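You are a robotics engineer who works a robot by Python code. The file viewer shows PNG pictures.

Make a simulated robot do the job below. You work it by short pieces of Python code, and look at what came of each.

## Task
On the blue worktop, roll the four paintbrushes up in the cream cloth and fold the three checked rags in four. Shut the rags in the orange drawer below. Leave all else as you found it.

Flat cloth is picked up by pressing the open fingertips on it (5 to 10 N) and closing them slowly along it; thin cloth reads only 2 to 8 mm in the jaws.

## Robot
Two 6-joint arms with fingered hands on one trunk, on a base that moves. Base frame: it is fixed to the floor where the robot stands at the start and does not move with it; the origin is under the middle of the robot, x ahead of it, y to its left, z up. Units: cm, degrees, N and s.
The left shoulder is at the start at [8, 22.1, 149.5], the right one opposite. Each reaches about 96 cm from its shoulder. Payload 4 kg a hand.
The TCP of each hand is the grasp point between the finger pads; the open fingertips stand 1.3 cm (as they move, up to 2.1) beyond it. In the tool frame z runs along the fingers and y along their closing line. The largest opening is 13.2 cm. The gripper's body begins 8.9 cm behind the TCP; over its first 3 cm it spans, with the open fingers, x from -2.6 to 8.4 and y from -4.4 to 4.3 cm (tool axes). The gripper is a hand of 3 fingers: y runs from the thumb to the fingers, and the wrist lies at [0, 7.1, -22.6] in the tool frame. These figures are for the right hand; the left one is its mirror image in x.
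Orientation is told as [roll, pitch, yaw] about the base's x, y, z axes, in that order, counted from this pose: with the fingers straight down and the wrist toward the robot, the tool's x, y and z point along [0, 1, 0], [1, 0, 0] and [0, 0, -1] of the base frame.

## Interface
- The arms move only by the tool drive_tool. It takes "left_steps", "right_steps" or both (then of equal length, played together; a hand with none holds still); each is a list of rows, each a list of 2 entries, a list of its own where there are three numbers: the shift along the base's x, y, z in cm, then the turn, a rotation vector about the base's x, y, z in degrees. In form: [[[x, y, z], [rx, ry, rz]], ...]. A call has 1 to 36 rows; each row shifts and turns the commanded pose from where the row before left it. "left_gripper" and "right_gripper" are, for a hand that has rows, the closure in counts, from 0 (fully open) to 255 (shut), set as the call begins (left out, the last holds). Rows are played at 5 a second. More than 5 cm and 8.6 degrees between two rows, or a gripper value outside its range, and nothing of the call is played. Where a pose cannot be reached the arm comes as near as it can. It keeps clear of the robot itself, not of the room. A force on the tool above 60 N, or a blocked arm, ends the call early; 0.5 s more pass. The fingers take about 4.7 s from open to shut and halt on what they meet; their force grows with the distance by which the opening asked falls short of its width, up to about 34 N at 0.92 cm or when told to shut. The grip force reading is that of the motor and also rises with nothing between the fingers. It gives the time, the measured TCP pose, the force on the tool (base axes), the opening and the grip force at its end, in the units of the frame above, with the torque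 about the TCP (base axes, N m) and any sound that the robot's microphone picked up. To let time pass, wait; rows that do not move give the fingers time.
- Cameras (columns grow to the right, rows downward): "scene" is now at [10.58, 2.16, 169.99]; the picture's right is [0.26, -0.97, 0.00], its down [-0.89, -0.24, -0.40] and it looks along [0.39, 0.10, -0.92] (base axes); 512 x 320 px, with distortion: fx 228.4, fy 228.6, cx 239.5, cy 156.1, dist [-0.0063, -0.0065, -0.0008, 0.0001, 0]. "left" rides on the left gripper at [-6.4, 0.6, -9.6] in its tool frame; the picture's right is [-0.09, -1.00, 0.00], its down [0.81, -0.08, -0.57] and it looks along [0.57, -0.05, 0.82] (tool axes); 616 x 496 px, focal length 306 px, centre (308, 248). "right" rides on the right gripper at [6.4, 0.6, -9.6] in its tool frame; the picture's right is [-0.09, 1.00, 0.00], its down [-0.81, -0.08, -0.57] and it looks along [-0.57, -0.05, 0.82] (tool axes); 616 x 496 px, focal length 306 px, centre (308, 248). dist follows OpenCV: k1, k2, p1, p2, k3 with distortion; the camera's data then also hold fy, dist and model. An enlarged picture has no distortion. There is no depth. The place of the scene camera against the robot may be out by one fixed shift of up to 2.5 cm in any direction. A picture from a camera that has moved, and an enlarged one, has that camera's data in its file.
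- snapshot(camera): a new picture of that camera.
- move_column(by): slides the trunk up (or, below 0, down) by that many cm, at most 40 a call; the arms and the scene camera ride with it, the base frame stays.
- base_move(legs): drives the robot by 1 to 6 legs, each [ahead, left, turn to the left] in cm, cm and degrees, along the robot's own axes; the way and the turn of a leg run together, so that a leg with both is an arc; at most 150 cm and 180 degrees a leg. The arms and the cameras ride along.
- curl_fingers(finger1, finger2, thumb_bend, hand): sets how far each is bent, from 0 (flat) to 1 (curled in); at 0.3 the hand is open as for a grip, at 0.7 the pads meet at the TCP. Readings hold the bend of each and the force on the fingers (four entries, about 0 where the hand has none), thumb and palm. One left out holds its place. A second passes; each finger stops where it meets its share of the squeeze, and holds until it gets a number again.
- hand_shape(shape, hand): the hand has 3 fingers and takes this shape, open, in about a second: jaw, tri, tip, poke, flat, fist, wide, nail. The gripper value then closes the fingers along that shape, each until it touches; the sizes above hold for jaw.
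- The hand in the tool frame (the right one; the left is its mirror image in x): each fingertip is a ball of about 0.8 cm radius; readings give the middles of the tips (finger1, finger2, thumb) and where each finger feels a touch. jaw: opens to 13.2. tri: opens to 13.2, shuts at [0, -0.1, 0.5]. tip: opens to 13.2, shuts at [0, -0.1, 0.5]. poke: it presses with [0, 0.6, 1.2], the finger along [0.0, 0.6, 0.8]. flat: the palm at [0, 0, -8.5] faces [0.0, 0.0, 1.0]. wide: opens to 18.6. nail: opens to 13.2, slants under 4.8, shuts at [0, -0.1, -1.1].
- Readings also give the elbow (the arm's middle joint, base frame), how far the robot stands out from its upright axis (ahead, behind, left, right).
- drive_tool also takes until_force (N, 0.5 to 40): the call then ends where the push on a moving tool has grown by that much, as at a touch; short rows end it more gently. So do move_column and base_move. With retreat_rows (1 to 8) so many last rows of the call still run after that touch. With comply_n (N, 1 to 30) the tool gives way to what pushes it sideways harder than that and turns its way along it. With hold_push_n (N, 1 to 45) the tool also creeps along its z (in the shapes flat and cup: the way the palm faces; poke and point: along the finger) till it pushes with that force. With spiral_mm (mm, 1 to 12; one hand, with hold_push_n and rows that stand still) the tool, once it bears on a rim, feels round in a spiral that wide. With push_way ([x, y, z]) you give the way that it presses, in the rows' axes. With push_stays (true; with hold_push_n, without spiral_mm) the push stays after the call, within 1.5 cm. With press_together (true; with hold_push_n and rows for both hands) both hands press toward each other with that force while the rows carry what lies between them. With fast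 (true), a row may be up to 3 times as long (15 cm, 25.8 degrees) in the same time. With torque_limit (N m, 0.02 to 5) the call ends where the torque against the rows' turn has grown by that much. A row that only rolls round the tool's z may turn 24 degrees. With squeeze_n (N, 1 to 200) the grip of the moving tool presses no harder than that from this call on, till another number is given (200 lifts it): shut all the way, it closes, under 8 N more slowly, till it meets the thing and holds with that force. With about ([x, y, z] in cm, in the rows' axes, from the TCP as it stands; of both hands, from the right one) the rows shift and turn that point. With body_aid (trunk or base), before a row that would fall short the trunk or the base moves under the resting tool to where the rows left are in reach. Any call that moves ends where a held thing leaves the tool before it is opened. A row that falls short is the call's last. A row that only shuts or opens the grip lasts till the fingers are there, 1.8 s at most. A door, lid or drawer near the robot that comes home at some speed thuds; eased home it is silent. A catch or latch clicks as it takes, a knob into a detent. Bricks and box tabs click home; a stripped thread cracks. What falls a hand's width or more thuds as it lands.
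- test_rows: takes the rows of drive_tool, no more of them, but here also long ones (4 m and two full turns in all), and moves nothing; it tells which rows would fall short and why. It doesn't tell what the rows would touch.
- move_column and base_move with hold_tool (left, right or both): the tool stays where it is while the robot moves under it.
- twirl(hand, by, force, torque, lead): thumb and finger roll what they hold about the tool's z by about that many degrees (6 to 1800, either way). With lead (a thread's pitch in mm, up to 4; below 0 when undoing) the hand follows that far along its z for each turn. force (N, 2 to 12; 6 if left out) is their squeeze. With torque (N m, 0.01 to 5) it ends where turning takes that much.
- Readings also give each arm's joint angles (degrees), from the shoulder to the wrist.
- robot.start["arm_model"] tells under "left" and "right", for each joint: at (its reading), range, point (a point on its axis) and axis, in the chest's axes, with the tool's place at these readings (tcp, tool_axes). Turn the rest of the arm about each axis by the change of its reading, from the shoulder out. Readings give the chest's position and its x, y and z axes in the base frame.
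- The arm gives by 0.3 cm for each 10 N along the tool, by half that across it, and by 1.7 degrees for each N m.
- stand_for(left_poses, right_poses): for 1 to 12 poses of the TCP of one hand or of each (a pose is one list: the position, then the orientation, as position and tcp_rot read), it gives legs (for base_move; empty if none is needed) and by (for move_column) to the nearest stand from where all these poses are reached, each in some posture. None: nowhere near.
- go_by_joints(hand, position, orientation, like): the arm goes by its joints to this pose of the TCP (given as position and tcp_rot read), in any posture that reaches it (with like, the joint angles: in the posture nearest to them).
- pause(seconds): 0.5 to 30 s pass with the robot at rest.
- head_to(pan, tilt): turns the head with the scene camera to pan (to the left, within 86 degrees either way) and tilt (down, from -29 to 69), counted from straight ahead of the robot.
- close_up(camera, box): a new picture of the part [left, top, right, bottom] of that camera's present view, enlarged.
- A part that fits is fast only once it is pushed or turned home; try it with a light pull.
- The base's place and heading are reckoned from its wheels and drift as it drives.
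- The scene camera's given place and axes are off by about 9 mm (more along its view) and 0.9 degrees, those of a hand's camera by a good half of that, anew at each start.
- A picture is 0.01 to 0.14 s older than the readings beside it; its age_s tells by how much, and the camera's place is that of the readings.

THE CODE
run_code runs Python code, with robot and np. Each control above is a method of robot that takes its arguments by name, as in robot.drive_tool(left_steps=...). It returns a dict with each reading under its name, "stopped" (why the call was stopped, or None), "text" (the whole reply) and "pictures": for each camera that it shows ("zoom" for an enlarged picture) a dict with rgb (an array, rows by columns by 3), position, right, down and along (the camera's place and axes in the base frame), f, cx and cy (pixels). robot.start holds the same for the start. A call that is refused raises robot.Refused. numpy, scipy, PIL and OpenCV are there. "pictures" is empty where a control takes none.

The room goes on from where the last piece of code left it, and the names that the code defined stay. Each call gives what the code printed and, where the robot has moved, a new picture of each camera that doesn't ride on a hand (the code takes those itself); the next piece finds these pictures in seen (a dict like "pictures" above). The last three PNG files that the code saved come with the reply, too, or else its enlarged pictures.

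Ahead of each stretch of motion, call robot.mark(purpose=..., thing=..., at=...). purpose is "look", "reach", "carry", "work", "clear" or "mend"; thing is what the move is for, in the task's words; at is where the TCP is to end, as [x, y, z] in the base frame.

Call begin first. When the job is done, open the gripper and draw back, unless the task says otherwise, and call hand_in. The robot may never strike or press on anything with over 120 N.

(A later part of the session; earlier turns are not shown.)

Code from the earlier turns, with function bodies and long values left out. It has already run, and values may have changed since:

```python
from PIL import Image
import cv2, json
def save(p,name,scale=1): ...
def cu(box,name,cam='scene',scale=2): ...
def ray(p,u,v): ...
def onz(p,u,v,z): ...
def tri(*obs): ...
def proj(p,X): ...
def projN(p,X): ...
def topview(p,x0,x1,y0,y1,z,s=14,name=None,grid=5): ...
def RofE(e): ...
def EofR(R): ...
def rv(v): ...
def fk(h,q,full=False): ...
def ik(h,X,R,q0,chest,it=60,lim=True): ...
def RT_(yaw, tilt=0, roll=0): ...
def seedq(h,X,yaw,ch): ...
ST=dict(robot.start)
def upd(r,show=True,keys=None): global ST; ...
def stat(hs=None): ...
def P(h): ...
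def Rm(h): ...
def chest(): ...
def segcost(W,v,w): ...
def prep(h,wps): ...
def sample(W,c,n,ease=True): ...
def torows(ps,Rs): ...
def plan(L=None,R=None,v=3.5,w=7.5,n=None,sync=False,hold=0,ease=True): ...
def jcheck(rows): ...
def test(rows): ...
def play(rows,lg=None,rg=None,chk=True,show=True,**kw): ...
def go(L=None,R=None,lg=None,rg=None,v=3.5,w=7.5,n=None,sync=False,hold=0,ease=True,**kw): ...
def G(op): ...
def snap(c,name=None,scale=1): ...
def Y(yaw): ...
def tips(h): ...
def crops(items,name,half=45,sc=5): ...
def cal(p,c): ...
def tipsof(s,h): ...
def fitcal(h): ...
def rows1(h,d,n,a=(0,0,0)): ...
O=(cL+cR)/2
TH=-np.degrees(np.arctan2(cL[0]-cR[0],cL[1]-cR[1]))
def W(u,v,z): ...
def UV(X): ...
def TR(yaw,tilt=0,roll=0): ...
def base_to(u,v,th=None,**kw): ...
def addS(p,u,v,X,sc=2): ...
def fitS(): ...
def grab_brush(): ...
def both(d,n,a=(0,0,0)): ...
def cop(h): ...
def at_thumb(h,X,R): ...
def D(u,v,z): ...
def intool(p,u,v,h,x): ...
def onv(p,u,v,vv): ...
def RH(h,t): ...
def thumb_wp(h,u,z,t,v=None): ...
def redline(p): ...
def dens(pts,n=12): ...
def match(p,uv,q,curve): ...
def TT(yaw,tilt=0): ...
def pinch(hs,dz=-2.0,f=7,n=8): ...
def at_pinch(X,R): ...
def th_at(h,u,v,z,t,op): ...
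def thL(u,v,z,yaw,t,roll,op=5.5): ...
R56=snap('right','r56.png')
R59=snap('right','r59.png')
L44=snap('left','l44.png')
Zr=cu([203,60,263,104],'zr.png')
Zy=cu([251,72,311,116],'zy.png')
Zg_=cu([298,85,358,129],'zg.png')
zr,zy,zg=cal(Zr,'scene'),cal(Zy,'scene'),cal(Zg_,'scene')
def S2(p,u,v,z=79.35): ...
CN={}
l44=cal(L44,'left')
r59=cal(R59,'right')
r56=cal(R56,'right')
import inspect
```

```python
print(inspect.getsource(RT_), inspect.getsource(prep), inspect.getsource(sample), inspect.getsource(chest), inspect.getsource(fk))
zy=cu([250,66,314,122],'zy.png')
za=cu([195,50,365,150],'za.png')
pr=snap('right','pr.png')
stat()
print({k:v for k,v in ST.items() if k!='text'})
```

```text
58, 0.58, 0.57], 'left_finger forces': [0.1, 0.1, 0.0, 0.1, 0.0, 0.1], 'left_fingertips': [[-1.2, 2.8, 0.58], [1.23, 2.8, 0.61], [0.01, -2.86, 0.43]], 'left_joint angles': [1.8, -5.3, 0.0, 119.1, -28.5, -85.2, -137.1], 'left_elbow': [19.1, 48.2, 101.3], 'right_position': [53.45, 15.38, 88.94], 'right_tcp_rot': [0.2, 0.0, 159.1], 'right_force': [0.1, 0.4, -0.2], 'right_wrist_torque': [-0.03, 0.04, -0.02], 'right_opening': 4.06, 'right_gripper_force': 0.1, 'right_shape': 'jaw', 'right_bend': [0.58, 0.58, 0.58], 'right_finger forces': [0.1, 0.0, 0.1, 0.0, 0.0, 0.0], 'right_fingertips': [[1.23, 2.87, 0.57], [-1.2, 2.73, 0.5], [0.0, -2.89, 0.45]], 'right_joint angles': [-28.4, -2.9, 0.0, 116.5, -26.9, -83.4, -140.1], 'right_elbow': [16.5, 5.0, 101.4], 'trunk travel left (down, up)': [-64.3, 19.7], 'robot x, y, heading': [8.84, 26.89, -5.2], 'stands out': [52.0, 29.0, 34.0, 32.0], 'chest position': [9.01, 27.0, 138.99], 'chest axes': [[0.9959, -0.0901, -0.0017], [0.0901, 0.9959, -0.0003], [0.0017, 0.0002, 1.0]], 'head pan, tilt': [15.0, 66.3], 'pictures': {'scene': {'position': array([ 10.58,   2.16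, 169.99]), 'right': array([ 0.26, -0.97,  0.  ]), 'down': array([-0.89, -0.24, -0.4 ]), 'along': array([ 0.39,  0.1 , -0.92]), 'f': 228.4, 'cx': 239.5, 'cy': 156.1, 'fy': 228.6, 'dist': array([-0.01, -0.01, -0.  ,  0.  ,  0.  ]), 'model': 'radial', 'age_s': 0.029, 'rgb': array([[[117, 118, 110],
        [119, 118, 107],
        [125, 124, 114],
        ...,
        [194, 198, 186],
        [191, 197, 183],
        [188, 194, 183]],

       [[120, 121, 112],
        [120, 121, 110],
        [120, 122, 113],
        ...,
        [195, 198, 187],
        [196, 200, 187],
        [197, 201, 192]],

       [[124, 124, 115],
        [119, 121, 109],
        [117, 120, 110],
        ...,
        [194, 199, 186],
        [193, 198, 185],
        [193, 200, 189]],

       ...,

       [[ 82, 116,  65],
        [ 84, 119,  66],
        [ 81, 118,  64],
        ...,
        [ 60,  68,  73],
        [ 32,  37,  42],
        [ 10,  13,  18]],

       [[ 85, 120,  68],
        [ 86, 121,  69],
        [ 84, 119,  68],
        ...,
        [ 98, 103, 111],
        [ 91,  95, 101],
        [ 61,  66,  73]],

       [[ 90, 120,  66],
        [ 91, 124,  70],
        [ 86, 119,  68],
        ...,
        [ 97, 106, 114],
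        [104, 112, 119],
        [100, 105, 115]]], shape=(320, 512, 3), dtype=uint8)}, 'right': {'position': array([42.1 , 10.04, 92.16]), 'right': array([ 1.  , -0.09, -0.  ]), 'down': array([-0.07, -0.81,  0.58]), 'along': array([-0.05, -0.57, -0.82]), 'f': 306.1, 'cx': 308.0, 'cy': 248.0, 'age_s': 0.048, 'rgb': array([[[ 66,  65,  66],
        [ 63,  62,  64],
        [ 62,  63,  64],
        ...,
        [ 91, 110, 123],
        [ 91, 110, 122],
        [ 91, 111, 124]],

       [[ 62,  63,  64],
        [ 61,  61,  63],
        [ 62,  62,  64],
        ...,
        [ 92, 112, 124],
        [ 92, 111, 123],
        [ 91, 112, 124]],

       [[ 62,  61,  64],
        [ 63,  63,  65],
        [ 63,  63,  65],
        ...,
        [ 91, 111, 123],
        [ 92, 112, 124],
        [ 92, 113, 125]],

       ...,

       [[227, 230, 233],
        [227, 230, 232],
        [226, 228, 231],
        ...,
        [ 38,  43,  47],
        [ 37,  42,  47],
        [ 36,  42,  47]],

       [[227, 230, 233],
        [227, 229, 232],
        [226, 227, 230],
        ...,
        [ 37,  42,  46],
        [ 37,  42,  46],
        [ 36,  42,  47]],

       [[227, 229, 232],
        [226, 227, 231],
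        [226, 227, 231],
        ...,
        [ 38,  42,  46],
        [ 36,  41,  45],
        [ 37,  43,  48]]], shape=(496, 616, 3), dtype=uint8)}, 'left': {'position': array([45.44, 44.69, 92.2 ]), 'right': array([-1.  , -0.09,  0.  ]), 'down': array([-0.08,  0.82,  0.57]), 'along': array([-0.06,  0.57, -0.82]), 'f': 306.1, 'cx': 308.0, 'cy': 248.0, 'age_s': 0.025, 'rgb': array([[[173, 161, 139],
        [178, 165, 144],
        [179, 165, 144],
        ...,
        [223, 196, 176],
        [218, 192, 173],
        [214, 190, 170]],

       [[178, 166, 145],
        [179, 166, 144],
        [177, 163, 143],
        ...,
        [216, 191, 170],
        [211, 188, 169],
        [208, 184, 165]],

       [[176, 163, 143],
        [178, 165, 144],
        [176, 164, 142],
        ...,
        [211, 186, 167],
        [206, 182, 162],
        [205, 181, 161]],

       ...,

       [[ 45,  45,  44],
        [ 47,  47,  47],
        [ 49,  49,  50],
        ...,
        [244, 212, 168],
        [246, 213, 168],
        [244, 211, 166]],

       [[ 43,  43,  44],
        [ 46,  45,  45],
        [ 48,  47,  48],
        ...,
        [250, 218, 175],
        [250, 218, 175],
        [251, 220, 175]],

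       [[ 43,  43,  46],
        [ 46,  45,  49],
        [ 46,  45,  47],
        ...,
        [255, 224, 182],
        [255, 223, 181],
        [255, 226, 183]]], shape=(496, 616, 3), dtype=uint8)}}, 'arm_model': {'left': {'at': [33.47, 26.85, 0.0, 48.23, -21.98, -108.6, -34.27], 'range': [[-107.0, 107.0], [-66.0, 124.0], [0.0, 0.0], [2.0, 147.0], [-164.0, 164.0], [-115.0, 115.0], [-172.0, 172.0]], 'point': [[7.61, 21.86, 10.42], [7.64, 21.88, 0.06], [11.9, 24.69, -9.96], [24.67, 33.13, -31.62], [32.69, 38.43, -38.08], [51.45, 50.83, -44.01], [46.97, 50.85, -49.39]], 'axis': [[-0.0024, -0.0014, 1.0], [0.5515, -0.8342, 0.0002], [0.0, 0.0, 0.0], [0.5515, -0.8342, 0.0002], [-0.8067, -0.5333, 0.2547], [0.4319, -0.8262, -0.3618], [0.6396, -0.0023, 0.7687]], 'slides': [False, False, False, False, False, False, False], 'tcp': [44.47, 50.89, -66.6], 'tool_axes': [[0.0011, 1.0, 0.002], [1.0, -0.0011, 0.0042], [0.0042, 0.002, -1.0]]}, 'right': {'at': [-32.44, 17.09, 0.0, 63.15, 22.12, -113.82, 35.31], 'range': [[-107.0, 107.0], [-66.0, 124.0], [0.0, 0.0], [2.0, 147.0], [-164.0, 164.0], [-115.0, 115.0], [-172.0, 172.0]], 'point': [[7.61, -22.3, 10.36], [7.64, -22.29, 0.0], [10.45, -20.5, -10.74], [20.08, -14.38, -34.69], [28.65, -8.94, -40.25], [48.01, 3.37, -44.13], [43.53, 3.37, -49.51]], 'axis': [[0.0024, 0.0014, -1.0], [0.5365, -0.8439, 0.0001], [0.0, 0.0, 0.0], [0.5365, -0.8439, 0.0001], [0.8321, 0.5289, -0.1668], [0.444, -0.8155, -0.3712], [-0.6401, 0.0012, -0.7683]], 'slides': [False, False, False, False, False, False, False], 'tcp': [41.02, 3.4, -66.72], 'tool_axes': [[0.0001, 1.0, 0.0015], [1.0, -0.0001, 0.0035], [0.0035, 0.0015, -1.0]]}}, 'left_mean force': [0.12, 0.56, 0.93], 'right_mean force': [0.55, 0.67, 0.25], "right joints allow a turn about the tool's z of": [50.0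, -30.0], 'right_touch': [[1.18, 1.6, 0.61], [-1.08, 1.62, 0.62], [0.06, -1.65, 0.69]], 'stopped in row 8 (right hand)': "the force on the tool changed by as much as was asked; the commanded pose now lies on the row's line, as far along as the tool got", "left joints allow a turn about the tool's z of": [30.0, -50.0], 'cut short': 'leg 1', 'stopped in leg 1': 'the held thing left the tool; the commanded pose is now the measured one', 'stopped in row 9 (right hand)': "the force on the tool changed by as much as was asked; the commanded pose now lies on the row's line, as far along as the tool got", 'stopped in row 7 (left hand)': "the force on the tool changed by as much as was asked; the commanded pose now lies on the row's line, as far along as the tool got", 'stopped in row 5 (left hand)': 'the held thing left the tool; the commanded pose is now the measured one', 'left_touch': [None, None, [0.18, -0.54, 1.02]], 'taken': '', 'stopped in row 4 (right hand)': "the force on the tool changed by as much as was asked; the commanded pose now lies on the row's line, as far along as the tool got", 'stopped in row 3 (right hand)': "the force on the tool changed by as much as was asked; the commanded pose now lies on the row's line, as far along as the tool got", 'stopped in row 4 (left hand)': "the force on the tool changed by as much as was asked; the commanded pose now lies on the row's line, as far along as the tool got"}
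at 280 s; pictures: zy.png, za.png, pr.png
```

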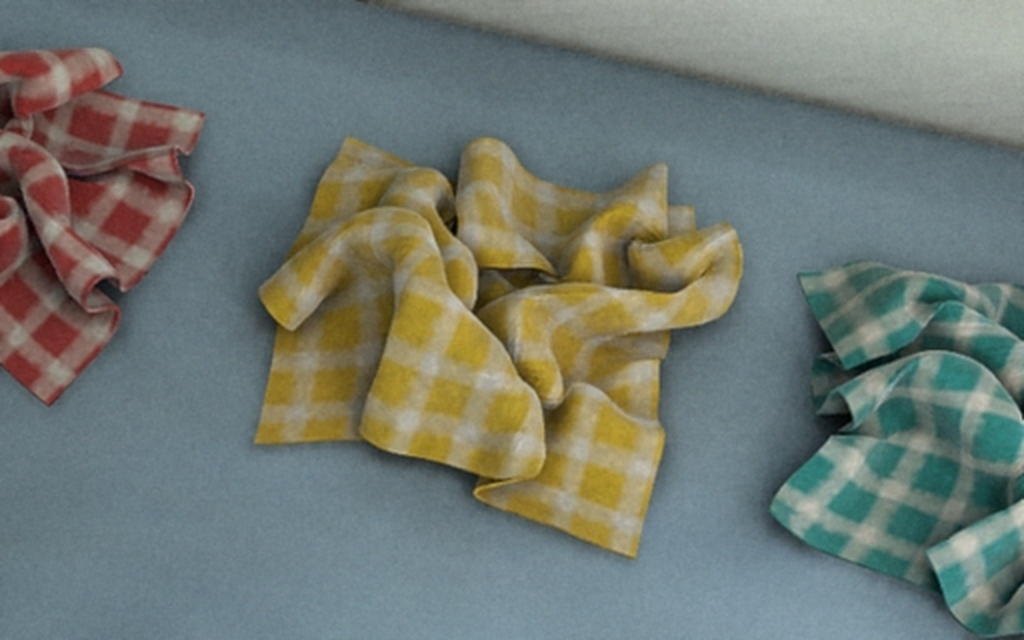

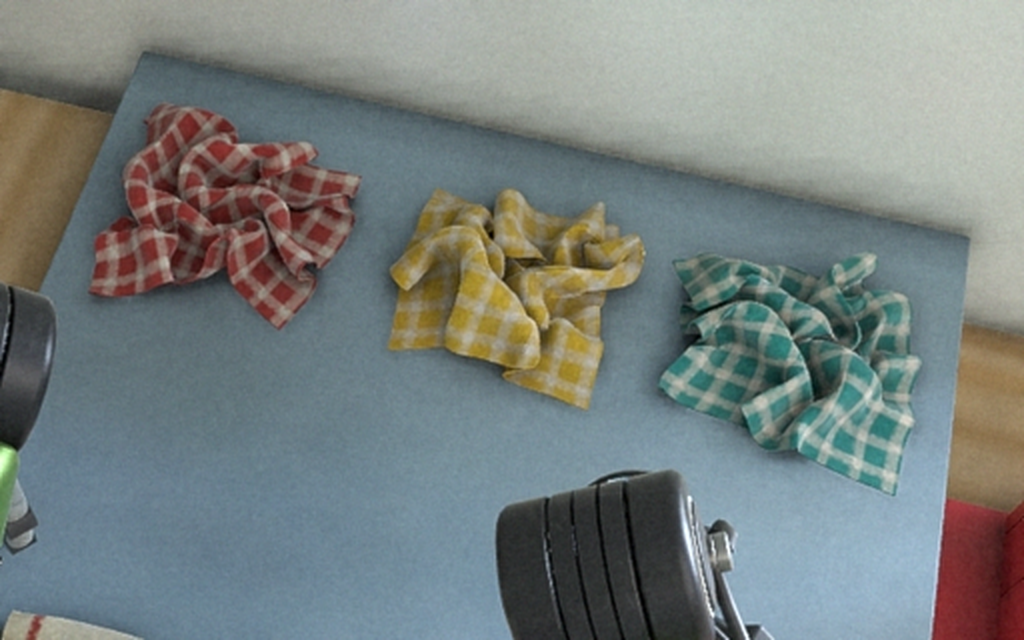

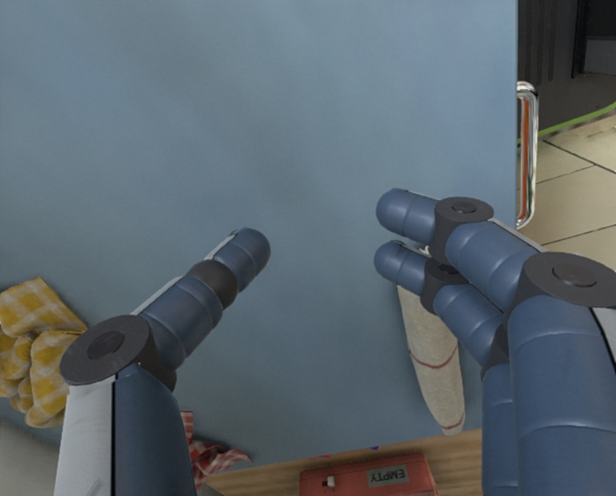

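```python
z=cal(zy,'scene')
for nm,px in dict(yelL=(255,443),yelL_near=(362,440),yelL_side=(276,325),yelR=(637,557),yelR_near=(476,495),yelR_side=(663,432),ridge=(580,388),farR=(692,207),farL=(347,139)).items():
    print(nm,S2(z,*px))
def tv(p,u0,u1,v0,v1,z=79.35,s=30,name=None,grid=2):
    us=u1-(np.arange(int((u1-u0)*s))+.5)/s; vs=v1-(np.arange(int((v1-v0)*s))+.5)/s
    X=np.stack([np.repeat(us[:,None],len(vs),1),np.repeat(vs[None],len(us),0),np.full((len(us),len(vs)),z)],-1)
    X=O+X@rv([0,0,TH]).T
    a,b=projN(p,X)
    im=np.ascontiguousarray(cv2.remap(p['rgb'],a.astype(np.float32),b.astype(np.float32),cv2.INTER_CUBIC))
    if grid:
        for gu in range(int(np.ceil(u0/grid))*grid,int(u1)+1,grid):
            r_=int((u1-gu)*s); cv2.putText(im,str(gu),(2,r_+4),0,.45,(255,255,255),1)
            for gv in range(int(np.ceil(v0/grid))*grid,int(v1)+1,grid):
                cv2.drawMarker(im,(int((v1-gv)*s),r_),(255,0,255),cv2.MARKER_CROSS,5,1)
        for gv in range(int(np.ceil(v0/grid))*grid,int(v1)+1,grid):
            cv2.putText(im,str(gv),(int((v1-gv)*s)-8,12),0,.45,(255,255,255),1)
    if name: Image.fromarray(im).save(name)
    return im
tv(z,32,58,-13,12,s=32,name='ty.png')
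rows=plan(L=[(W(39.5,12,87),TR(-169))],R=[(W(39.05,-5.4,85),TR(176))])
jcheck(rows); print(test(rows))
```

```text
yelL [37.23  7.42]
yelL_near [38.52  3.56]
yelL_side [42.82  7.94]
yelR [36.32 -7.44]
yelR_near [37.32 -1.11]
yelR_side [42.16 -7.38]
ridge [43.27 -3.95]
farR [53.19 -6.59]
farL [52.58  7.34]
  jc left 12 min [ -11.   -4.    0.   58.  -28.  -84. -155.] max [   1.   36.    0.  117.  -16.  -57. -138.] minabsJ6 57.0 err 0.0
  jc right 12 min [ -28.   -1.    0.   51.  -26.  -82. -153.] max [ -17.   38.    0.  114.  -17.  -52. -141.] minabsJ6 52.0 err 0.0
True
at 280 s; pictures: scene, ty.png
```

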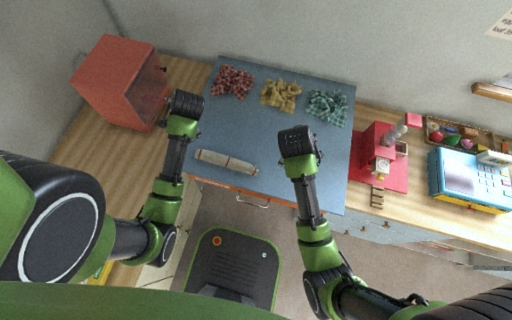

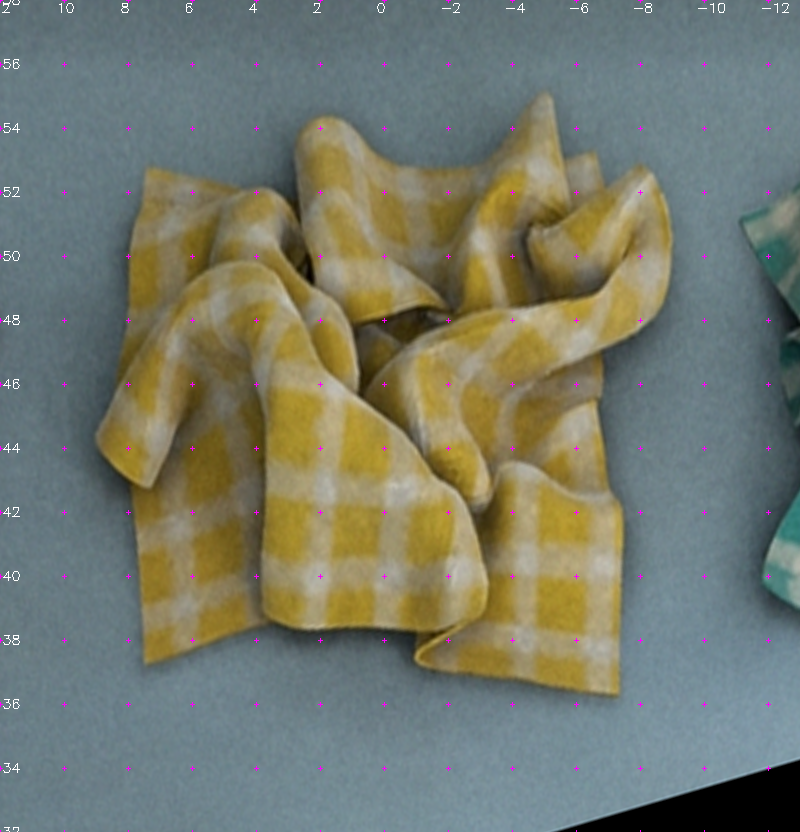

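```python
robot.mark(purpose='reach',thing='yellow checked rag',at=W(39.05,-5.5,80.5).tolist())
go(L=[(W(39.8,11.5,87),TR(-175))],R=[(W(39.05,-5.5,84.5),TR(178))],lg=G(2.8),rg=G(2.8),hold=1)
pr=snap('right','pr.png'); pl=snap('left','pl.png')
a=tv(cal(pr,'right'),32,48,-12,6,s=36); b=tv(cal(pl,'left'),32,48,-4,14,s=36)
Image.fromarray(np.hstack([b,a])).save('t.png')
print([UV(t) for t in tips('right')])
```

```text
t283.6 L p[83.04, 32.11, 86.94] r[-0.3, 0.1, 179.4] F[-0.2, 1.1, 0.5] op2.8 gf0.0 ff[0.1, 0.0, 0.0, 0.1, 0.1, 0.1] q[-11, 35, 0, 60, -12, -56, -162]
t283.6 R p[80.67, 15.38, 84.57] r[0.0, 0.4, 172.4] F[-0.1, -0.1, -0.2] op2.72 gf0.1 ff[0.0, 0.0, 0.0, 0.0, 0.0, 0.0] q[-17, 37, 0, 53, -16, -52, -155]
  > left joints allow a turn about the tool's z of: [0.0, -70.0]
  > right joints allow a turn about the tool's z of: [50.0, -10.0]
[array([36.78, -6.53, 84.08]), array([36.94, -4.25, 84.07]), array([41.37, -5.48, 84.18])]
at 284 s; pictures: scene, pr.png, pl.png, t.png
```

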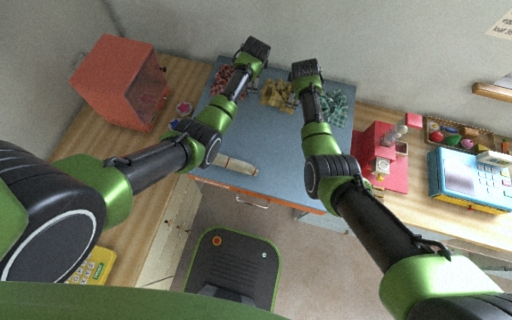

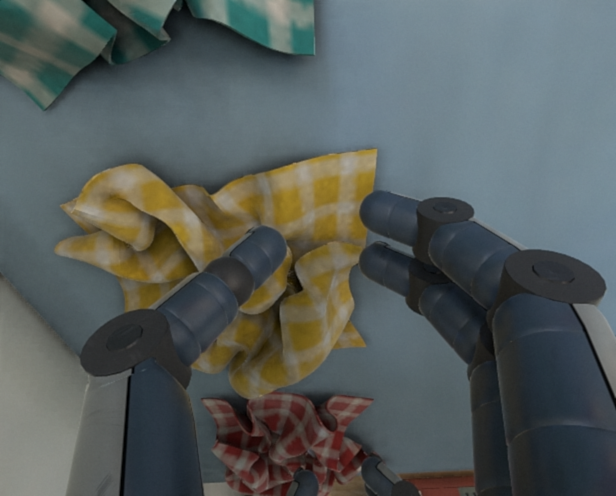

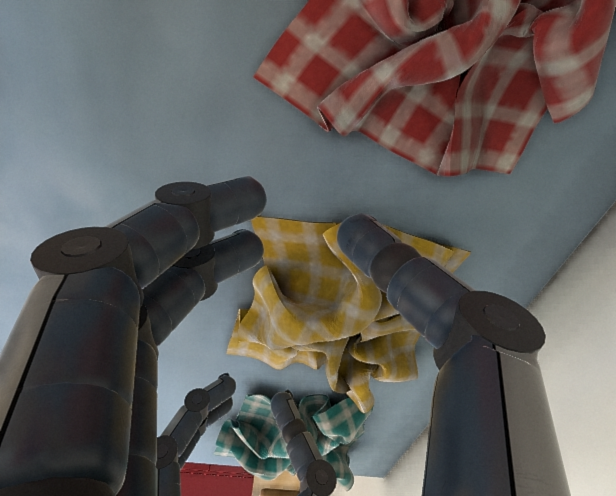

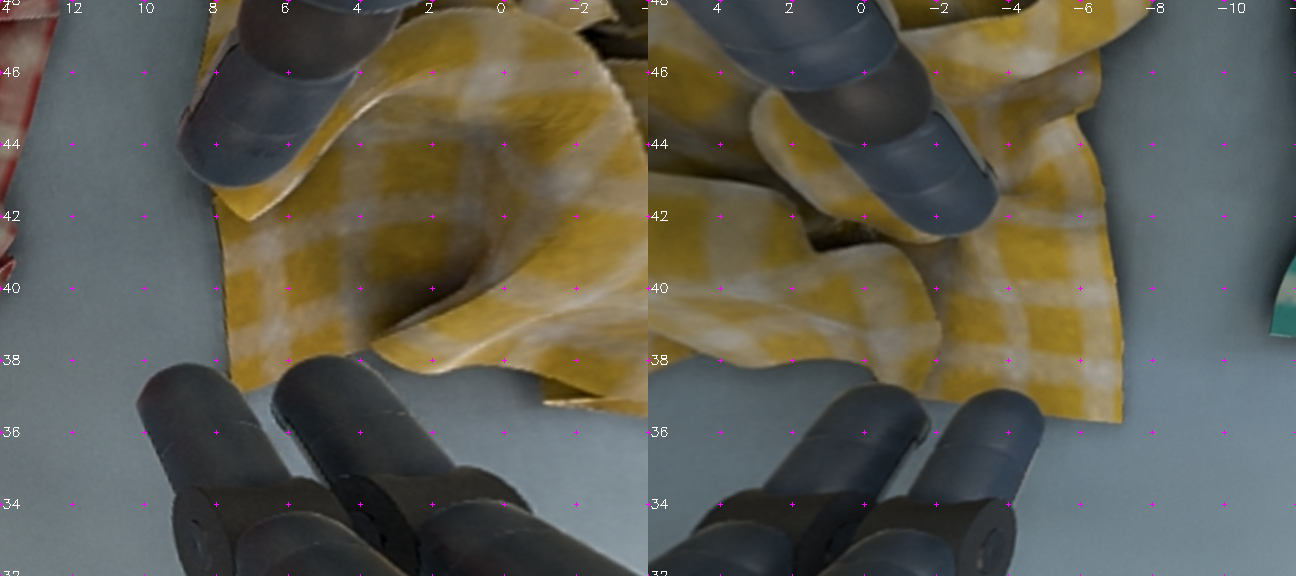

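```python
go(R=[(W(39.2,-5.35,81.2),TR(177,0.2))],show=False)
r=pinch(['right'],dz=-1.5)
print(UV(P('right')),ST['right_touch'] if 'right_touch' in r else None)
pr=snap('right','pr.png')
```

```text
> right joints allow a turn about the tool's z of: [30.0, -10.0]
STOPPED: stopped in row 4 (right hand): the force on the tool changed by as much as was asked; the commanded pose now lies on the row's line, as far along as the tool got
  > right joints allow a turn about the tool's z of: [30.0, -10.0]
  > stopped in row 4 (right hand): the force on the tool changed by as much as was asked; the commanded pose now lies on the row's line, as far along as the tool got
  > right joints allow a turn about the tool's z of: [30.0, -10.0]
cop [(array([-0.73, -0.77,  7.2 ]), array([1.17, 0.94]))]
t290.1 R p[80.91, 15.44, 80.56] r[-0.2, -0.3, 171.7] F[-1.3, -0.6, 7.8] op0.0 gf7.2 ff[0.0, 0.1, 0.0, 0.1, 0.0, 0.1] q[-17, 40, 0, 40, -18, -44, -151]
  > right joints allow a turn about the tool's z of: [30.0, -10.0]
[39.29 -5.32 80.56] None
at 290 s; pictures: scene, pr.png
```

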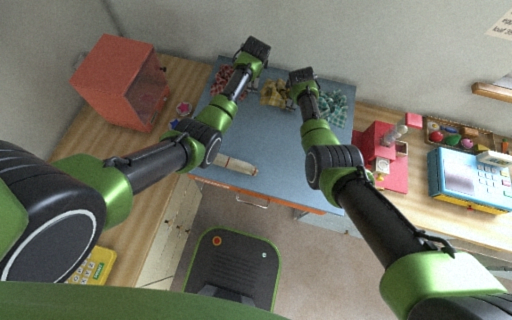

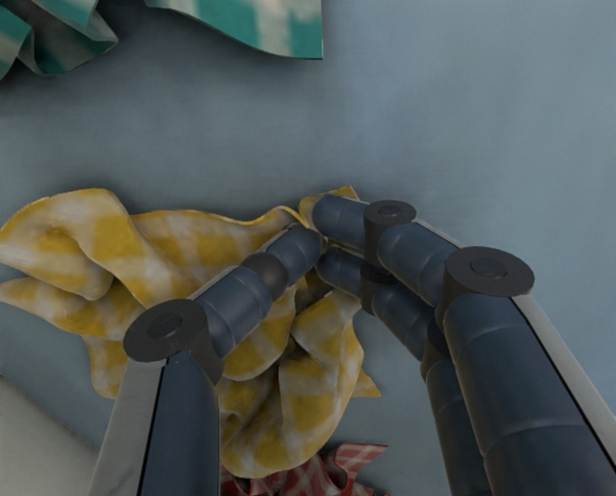

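```python
robot.mark(purpose='work',thing='yellow checked rag',at=W(35.8,-10.5,82.2).tolist())
go(R=[(W(38.8,-6,81.8),TR(178)),(W(35.8,-10.5,82.2),TR(180))],rg=255,squeeze_n=15,v=2,hold=1)
pr=snap('right','pr.png'); pl=snap('left','pl.png')
b=tv(cal(pl,'left'),32,48,-4,14,s=36,name='t.png')
```

```text
t291.8 R p[76.77, 10.54, 81.89] r[0.0, -0.2, 174.3] F[1.2, 0.5, -0.2] op0.0 gf14.7 ff[0.0, 0.1, 0.0, 0.0, 0.0, 0.1] q[-12, 28, 0, 64, -10, -53, -164]
  > right joints allow a turn about the tool's z of: [80.0, 0.0]
at 292 s; pictures: scene, pr.png, pl.png, t.png
```

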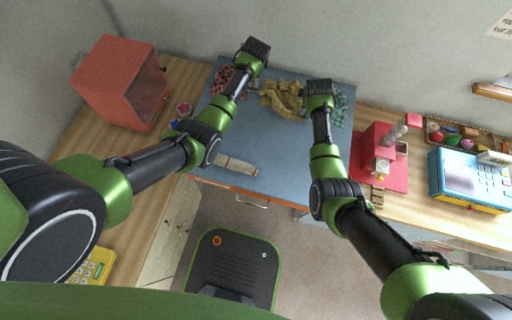

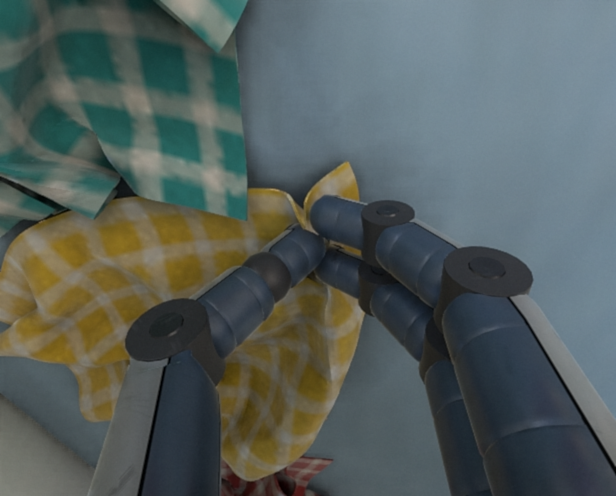

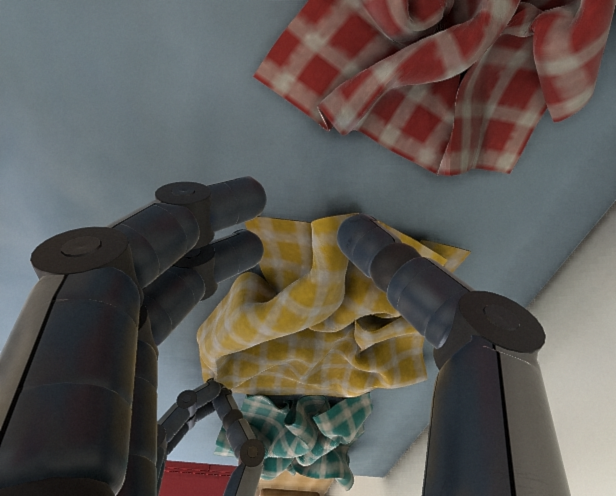

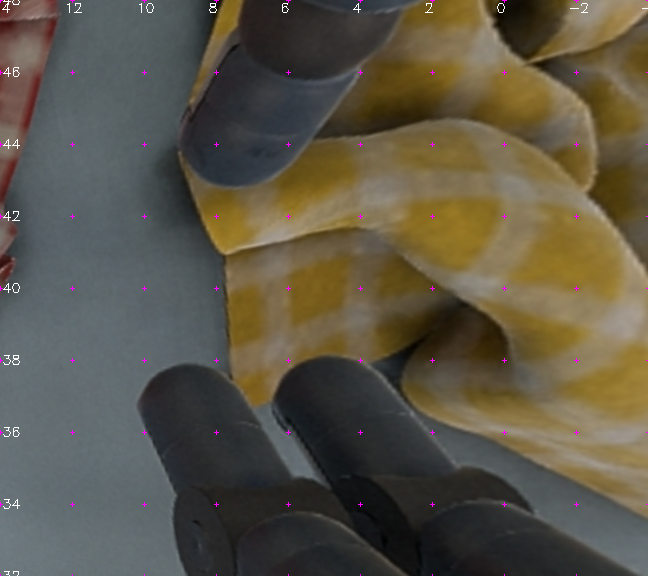

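```python
zy=cu([250,66,314,122],'zy.png')
z=cal(zy,'scene')
a=tv(z,32,48,-4,14,s=36); b=tv(cal(pl,'left'),32,48,-4,14,s=36)
Image.fromarray(np.hstack([b,a])).save('t.png')
zl=cu([230,190,380,310],'zl.png',cam='left',scale=1)
```

```text
at 296 s; pictures: zy.png, t.png, zl.png
```

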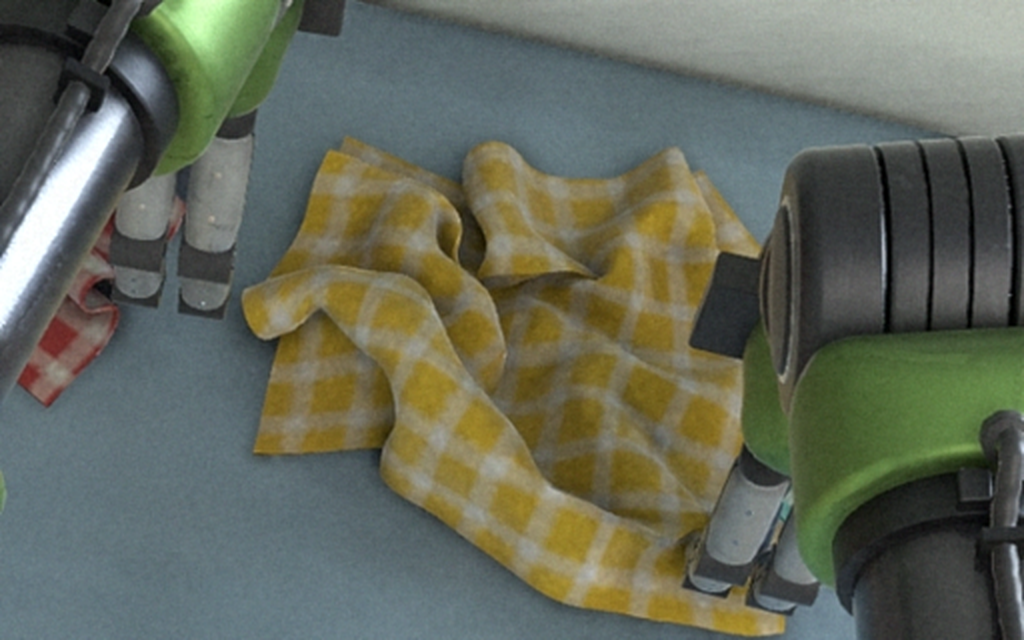

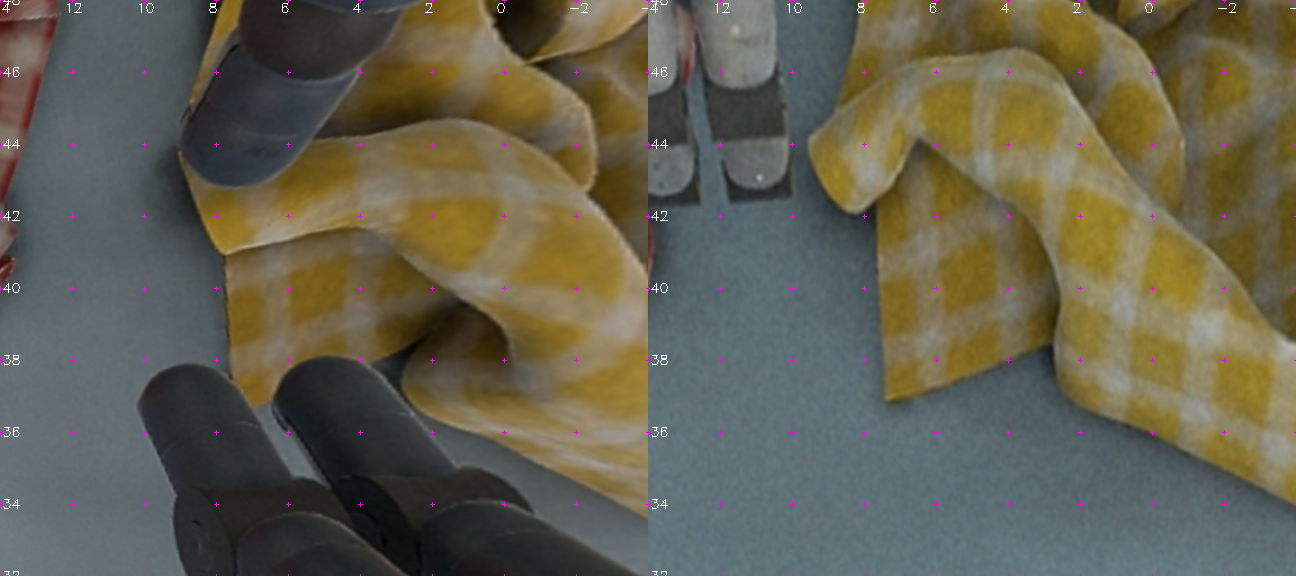

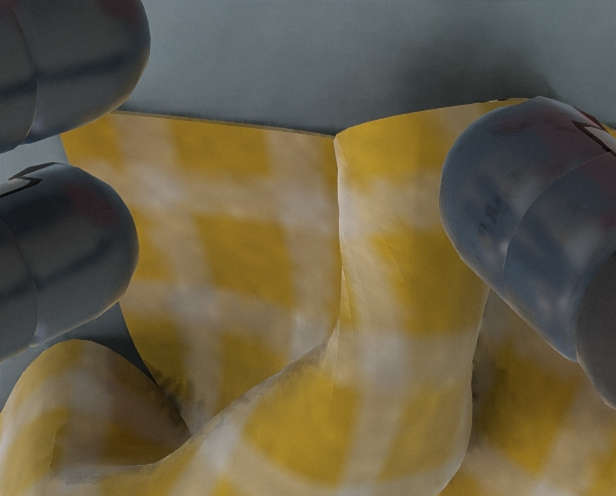

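```python
robot.mark(purpose='reach',thing='yellow checked rag',at=W(40.15,5.88,80.5).tolist())
rows=plan(L=[(W(38.2,7.0,84.5),TR(-170)),(W(38.0,5.6,81.8),TR(-168,0.2)),(W(38.8,5.6,81.1),TR(-168,0.2)),(W(40.15,5.88,81.0),TR(-168,0.2))],v=2.0,hold=1)
play(rows)
pl=snap('left','pl.png')
b=tv(cal(pl,'left'),32,48,-4,14,s=36,name='t.png')
print([UV(t) for t in tips('left')])
```

```text
t298.6 L p[82.84, 26.53, 81.02] r[-0.1, -0.2, -173.4] F[-0.1, 0.5, 0.4] op2.8 gf0.0 ff[0.0, 0.0, 0.1, 0.1, 0.0, 0.0] q[-16, 43, 0, 36, -25, -46, -139]
  > left joints allow a turn about the tool's z of: [20.0, -20.0]
[array([37.76,  6.61, 80.52]), array([38.24,  4.3 , 80.51]), array([42.41,  6.4 , 80.58])]
at 299 s; pictures: scene, pl.png, t.png
```

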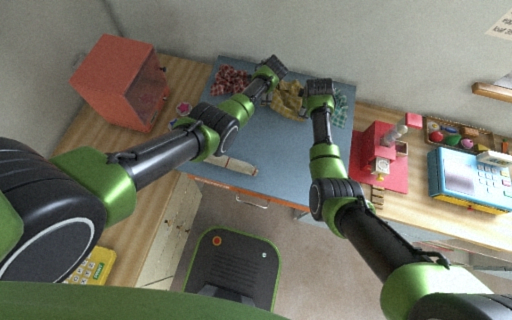

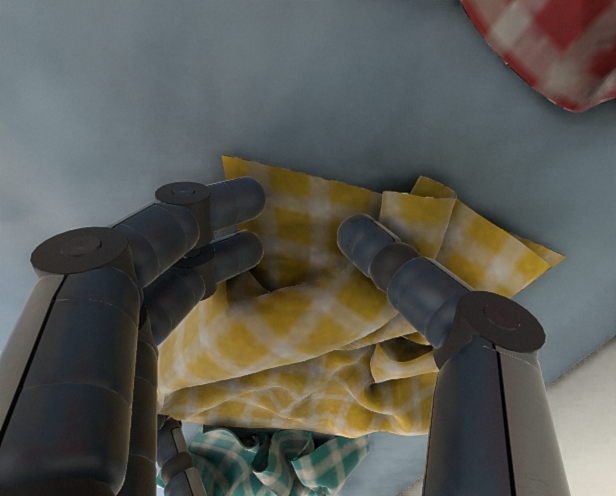

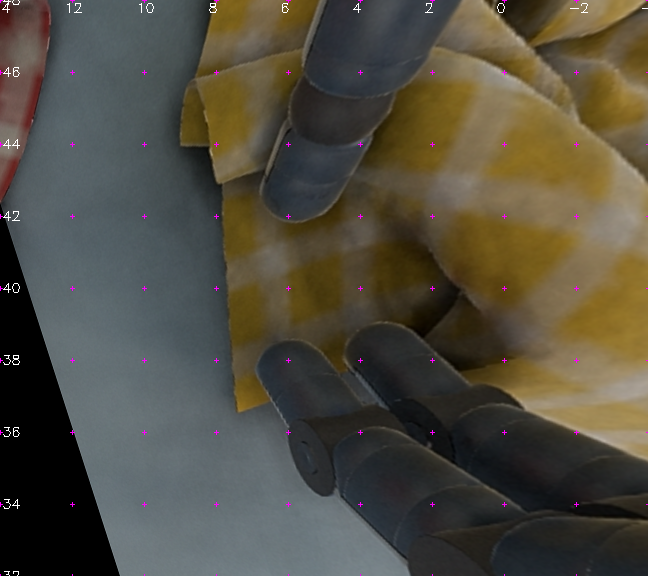

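```python
r=pinch(['left'],dz=-1.4)
pl=snap('left','pl.png')
```

```text
STOPPED: stopped in row 4 (left hand): the force on the tool changed by as much as was asked; the commanded pose now lies on the row's line, as far along as the tool got
  > left joints allow a turn about the tool's z of: [20.0, -10.0]
  > stopped in row 4 (left hand): the force on the tool changed by as much as was asked; the commanded pose now lies on the row's line, as far along as the tool got
  > left joints allow a turn about the tool's z of: [20.0, -10.0]
cop [(array([-1.03,  1.31,  7.9 ]), array([ 1.44, -1.49]))]
t307.8 L p[83.08, 26.42, 80.54] r[-0.1, 0.0, -173.4] F[-0.5, 0.6, 6.9] op0.0 gf7.6 ff[0.1, 0.0, 0.1, 0.0, 0.0, 0.0] q[-16, 45, 0, 32, -27, -43, -138]
  > left joints allow a turn about the tool's z of: [20.0, -10.0]
at 308 s; pictures: scene, pl.png
```

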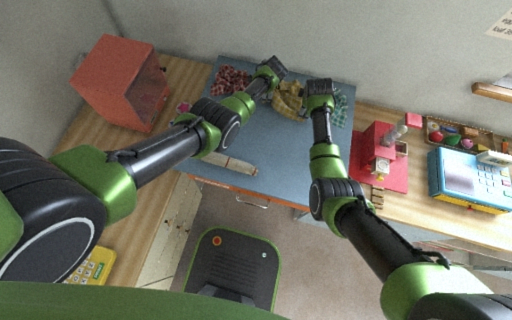

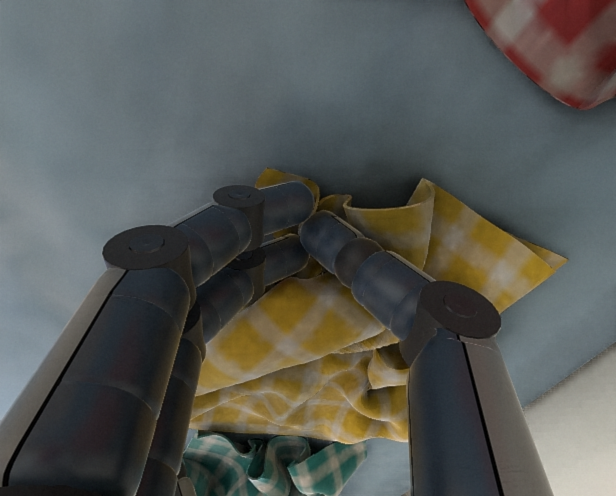

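```python
robot.mark(purpose='work',thing='yellow checked rag',at=W(27,10,108).tolist())
rows=plan(L=[(W(39.8,6.2,83),TR(-169)),(W(35,9,94),TR(-174)),(W(27,10,108),TR(-177))],R=[(W(35.7,-10.4,84),TR(180)),(W(34,-10,94),TR(179)),(W(27,-10,108),TR(177))],v=2.5,sync=True,hold=2)
jcheck(rows)
play(rows,lg=255,rg=255,squeeze_n=15)
pl=snap('left','pl.png'); pr=snap('right','pr.png')
s=snap('scene')
c=proj(s,W(27,0,98)); print(c)
zy=cu([int(c[0]-64),int(c[1]-40),int(c[0]+64),int(c[1]+40)],'zy.png')
```

```text
jc left 17 min [ -16.   28.    0.   35.  -25.  -99. -168.] max [ -14.   43.    0.  109.  -11.  -45. -140.] minabsJ6 45.0 err 0.0
  jc right 17 min [ -16.   28.    0.   63.  -13.  -99. -167.] max [ -13.   29.    0.  109.  -10.  -53. -164.] minabsJ6 53.0 err 0.0
t311.6 L p[69.92, 31.95, 107.72] r[0.2, -0.4, 177.4] F[0.5, 0.6, 0.0] op0.0 gf15.6 ff[0.0, 0.1, 0.0, 0.1, 0.0, 0.0] q[-15, 28, 0, 110, -11, -99, -168]
t311.6 R p[68.24, 11.96, 108.01] r[-0.1, 0.0, 171.5] F[0.9, 0.6, -0.7] op0.0 gf15.3 ff[0.0, 0.0, 0.1, 0.0, 0.0, 0.1] q[-16, 28, 0, 110, -12, -99, -167]
  > left joints allow a turn about the tool's z of: [0.0, -50.0]
  > right joints allow a turn about the tool's z of: [50.0, 0.0]
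[283.31  97.29]
at 312 s; pictures: scene, pl.png, pr.png, zy.png
```

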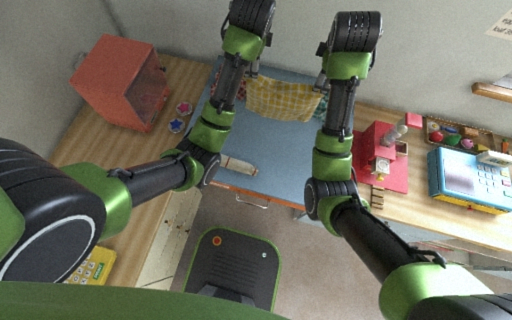

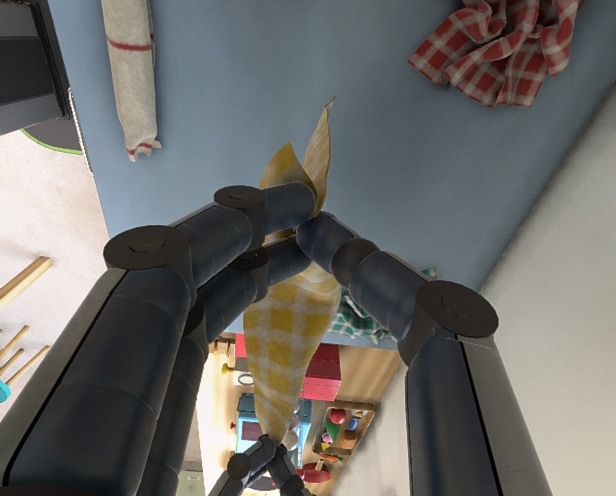

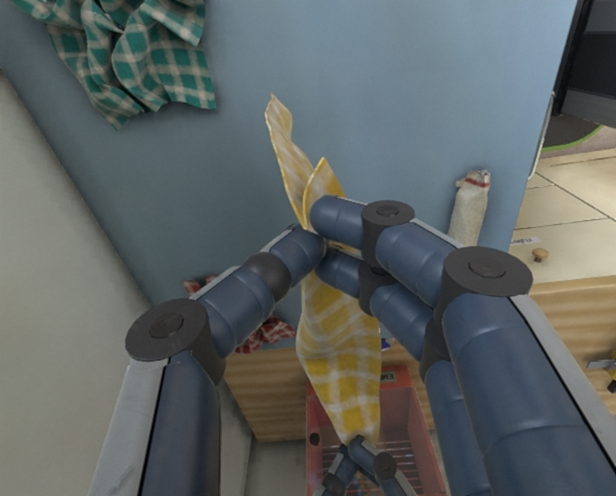

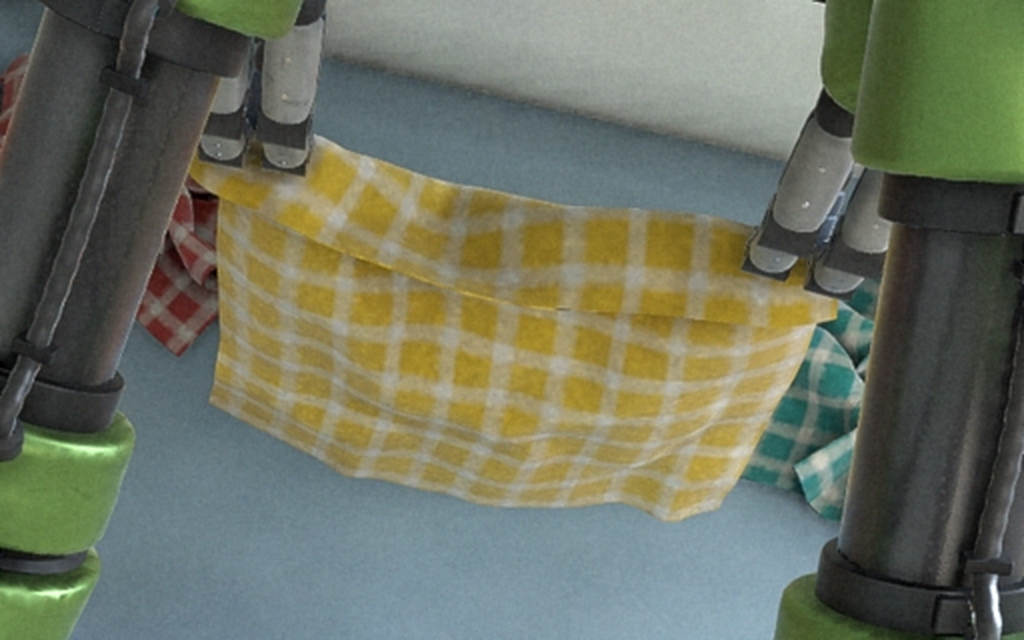

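```python
z=cal(zy,'scene'); L_=cal(pl,'left'); R_=cal(pr,'right')
for nm,o in dict(BL=((L_,335,98),(z,211/2,403/2)),BR=((R_,273,93),(z,720/2,508/2)),TL=((L_,289,141),(z,190/2,175/2)),TR=((R_,323,156),(z,835/2,318/2))).items():
    X,e=tri(*o); print(nm,UV(X),np.round(e,2))
print(UV(P('left')),UV(P('right')))
# length along the hanging top edge
pts=[(190,175),(215,195),(300,232),(380,265),(450,290),(540,308),(640,315),(760,326),(835,318)]
Q=np.array([UV(onz(z,a/2,b/2,106)) for a,b in pts]); print(Q, np.linalg.norm(np.diff(Q,axis=0),axis=1).sum())
```

```text
BL [28.88 11.75 87.08] [0.04 0.04]
BR [ 30.22 -12.83  86.96] [0.28 0.28]
TL [ 25.91  12.77 105.56] [0.07 0.07]
TR [ 26.73 -12.48 105.07] [0.06 0.06]
[ 26.75  10.05 107.72] [ 27.01 -10.01 108.01]
[[ 25.57  12.63 106.  ]
 [ 24.91  11.45 106.  ]
 [ 24.12   7.91 106.  ]
 [ 23.47   4.65 106.  ]
 [ 23.09   1.88 106.  ]
 [ 23.25  -1.52 106.  ]
 [ 24.    -5.17 106.  ]
 [ 24.79  -9.55 106.  ]
 [ 25.96 -12.2  106.  ]] 25.5772691871394
at 312 s; pictures: none, as the robot has not moved
```

```python
robot.mark(purpose='work',thing='yellow checked rag',at=W(16.5,10.6,102.5).tolist())
rows=plan(L=[(W(16.5,10.6,102.7),TR(-177))],R=[(W(16.5,-10.6,102.7),TR(177))],v=2.0,sync=True,hold=3)
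jcheck(rows)
play(rows)
print(ST['left_mean force'],ST['right_mean force'])
pl=snap('left','pl.png'); pr=snap('right','pr.png')
def look(X,hw=64,name='zy.png',scale=2):
    s=snap('scene'); c=proj(s,X); hh=hw*5/8
    c[0]=np.clip(c[0],hw,512-hw); c[1]=np.clip(c[1],hh,320-hh)
    return cu([int(c[0]-hw),int(c[1]-hh),int(c[0]-hw)+2*hw,int(c[1]-hh)+int(2*hh)],name,scale=scale)
zy=look(W(17,0,93))
```

```text
jc left 11 min [ -18.   11.    0.  111.  -13.  -99. -168.] max [ -15.   27.    0.  126.  -11.  -99. -166.] minabsJ6 99.0 err 0.0
  jc right 11 min [ -20.   11.    0.  110.  -15. -100. -167.] max [ -16.   28.    0.  126.  -13.  -99. -164.] minabsJ6 99.0 err 0.0
t314.8 L p[59.84, 33.47, 102.71] r[0.1, 0.0, 177.3] F[0.6, 0.3, 0.4] op0.0 gf14.8 ff[0.0, 0.0, 0.1, 0.0, 0.0, 0.0] q[-18, 11, 0, 126, -13, -99, -166]
t314.8 R p[57.71, 12.48, 102.71] r[0.0, -0.1, 171.5] F[1.3, 0.5, 0.2] op0.0 gf15.4 ff[0.0, 0.1, 0.0, 0.1, 0.0, 0.0] q[-20, 11, 0, 126, -15, -99, -164]
  > left joints allow a turn about the tool's z of: [0.0, -50.0]
  > right joints allow a turn about the tool's z of: [40.0, -10.0]
[0.72, 0.21, 0.38] [0.92, 0.51, 0.12]
at 316 s; pictures: scene, pl.png, pr.png, zy.png
```

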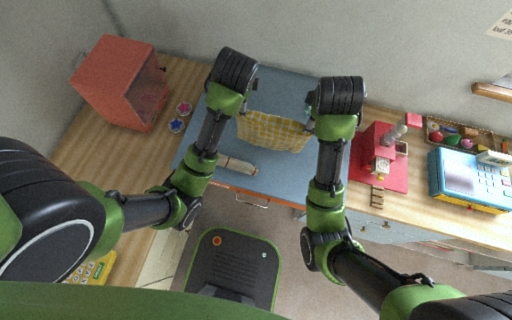

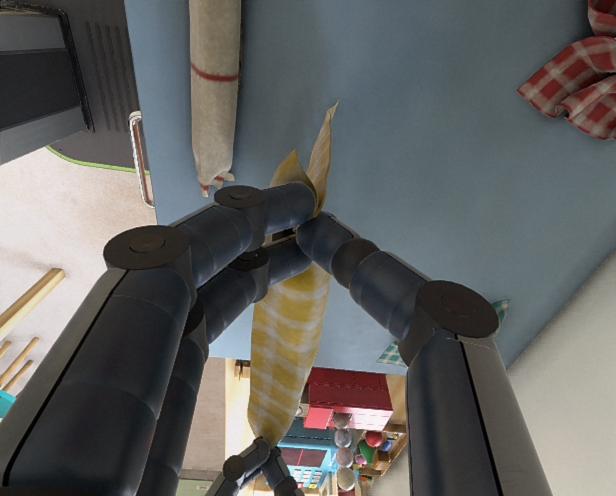

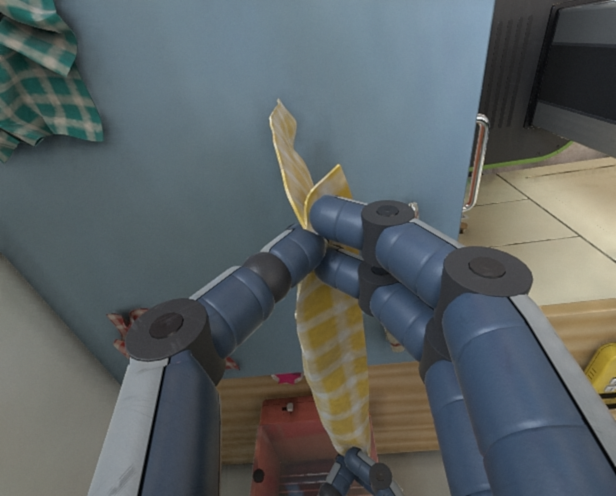

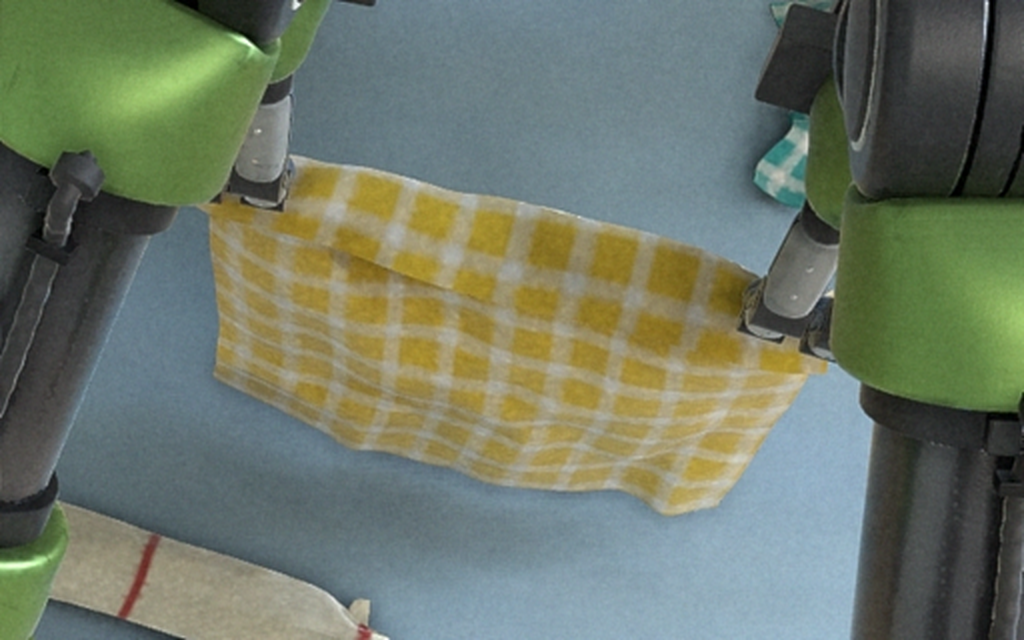

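```python
robot.mark(purpose='work',thing='yellow checked rag',at=W(33.5,10.8,88.5).tolist())
path=[(17.8,100.4),(20.8,98.7),(24.3,96.2),(33.5,88.3)]
rows=plan(L=[(W(u,10.85,z),TR(-177)) for u,z in path],R=[(W(u,-10.85,z),TR(177)) for u,z in path],v=1.6,sync=True,hold=1)
play(rows)
pl=snap('left','pl.png'); pr=snap('right','pr.png')
zy=look(W(27,0,81))
```

```text
t319.7 L p[76.69, 32.1, 88.29] r[-0.1, 0.2, 177.4] F[0.0, -0.3, 0.8] op0.0 gf14.9 ff[0.0, 0.0, 0.0, 0.0, 0.0, 0.0] q[-12, 24, 0, 80, -11, -65, -164]
t319.7 R p[74.59, 10.46, 88.23] r[0.0, -0.1, 171.5] F[0.6, 1.2, 0.2] op0.0 gf15.1 ff[0.0, 0.0, 0.0, 0.1, 0.0, 0.0] q[-13, 24, 0, 80, -11, -66, -162]
  > left joints allow a turn about the tool's z of: [0.0, -140.0]
  > right joints allow a turn about the tool's z of: [140.0, 0.0]
at 320 s; pictures: scene, pl.png, pr.png, zy.png
```

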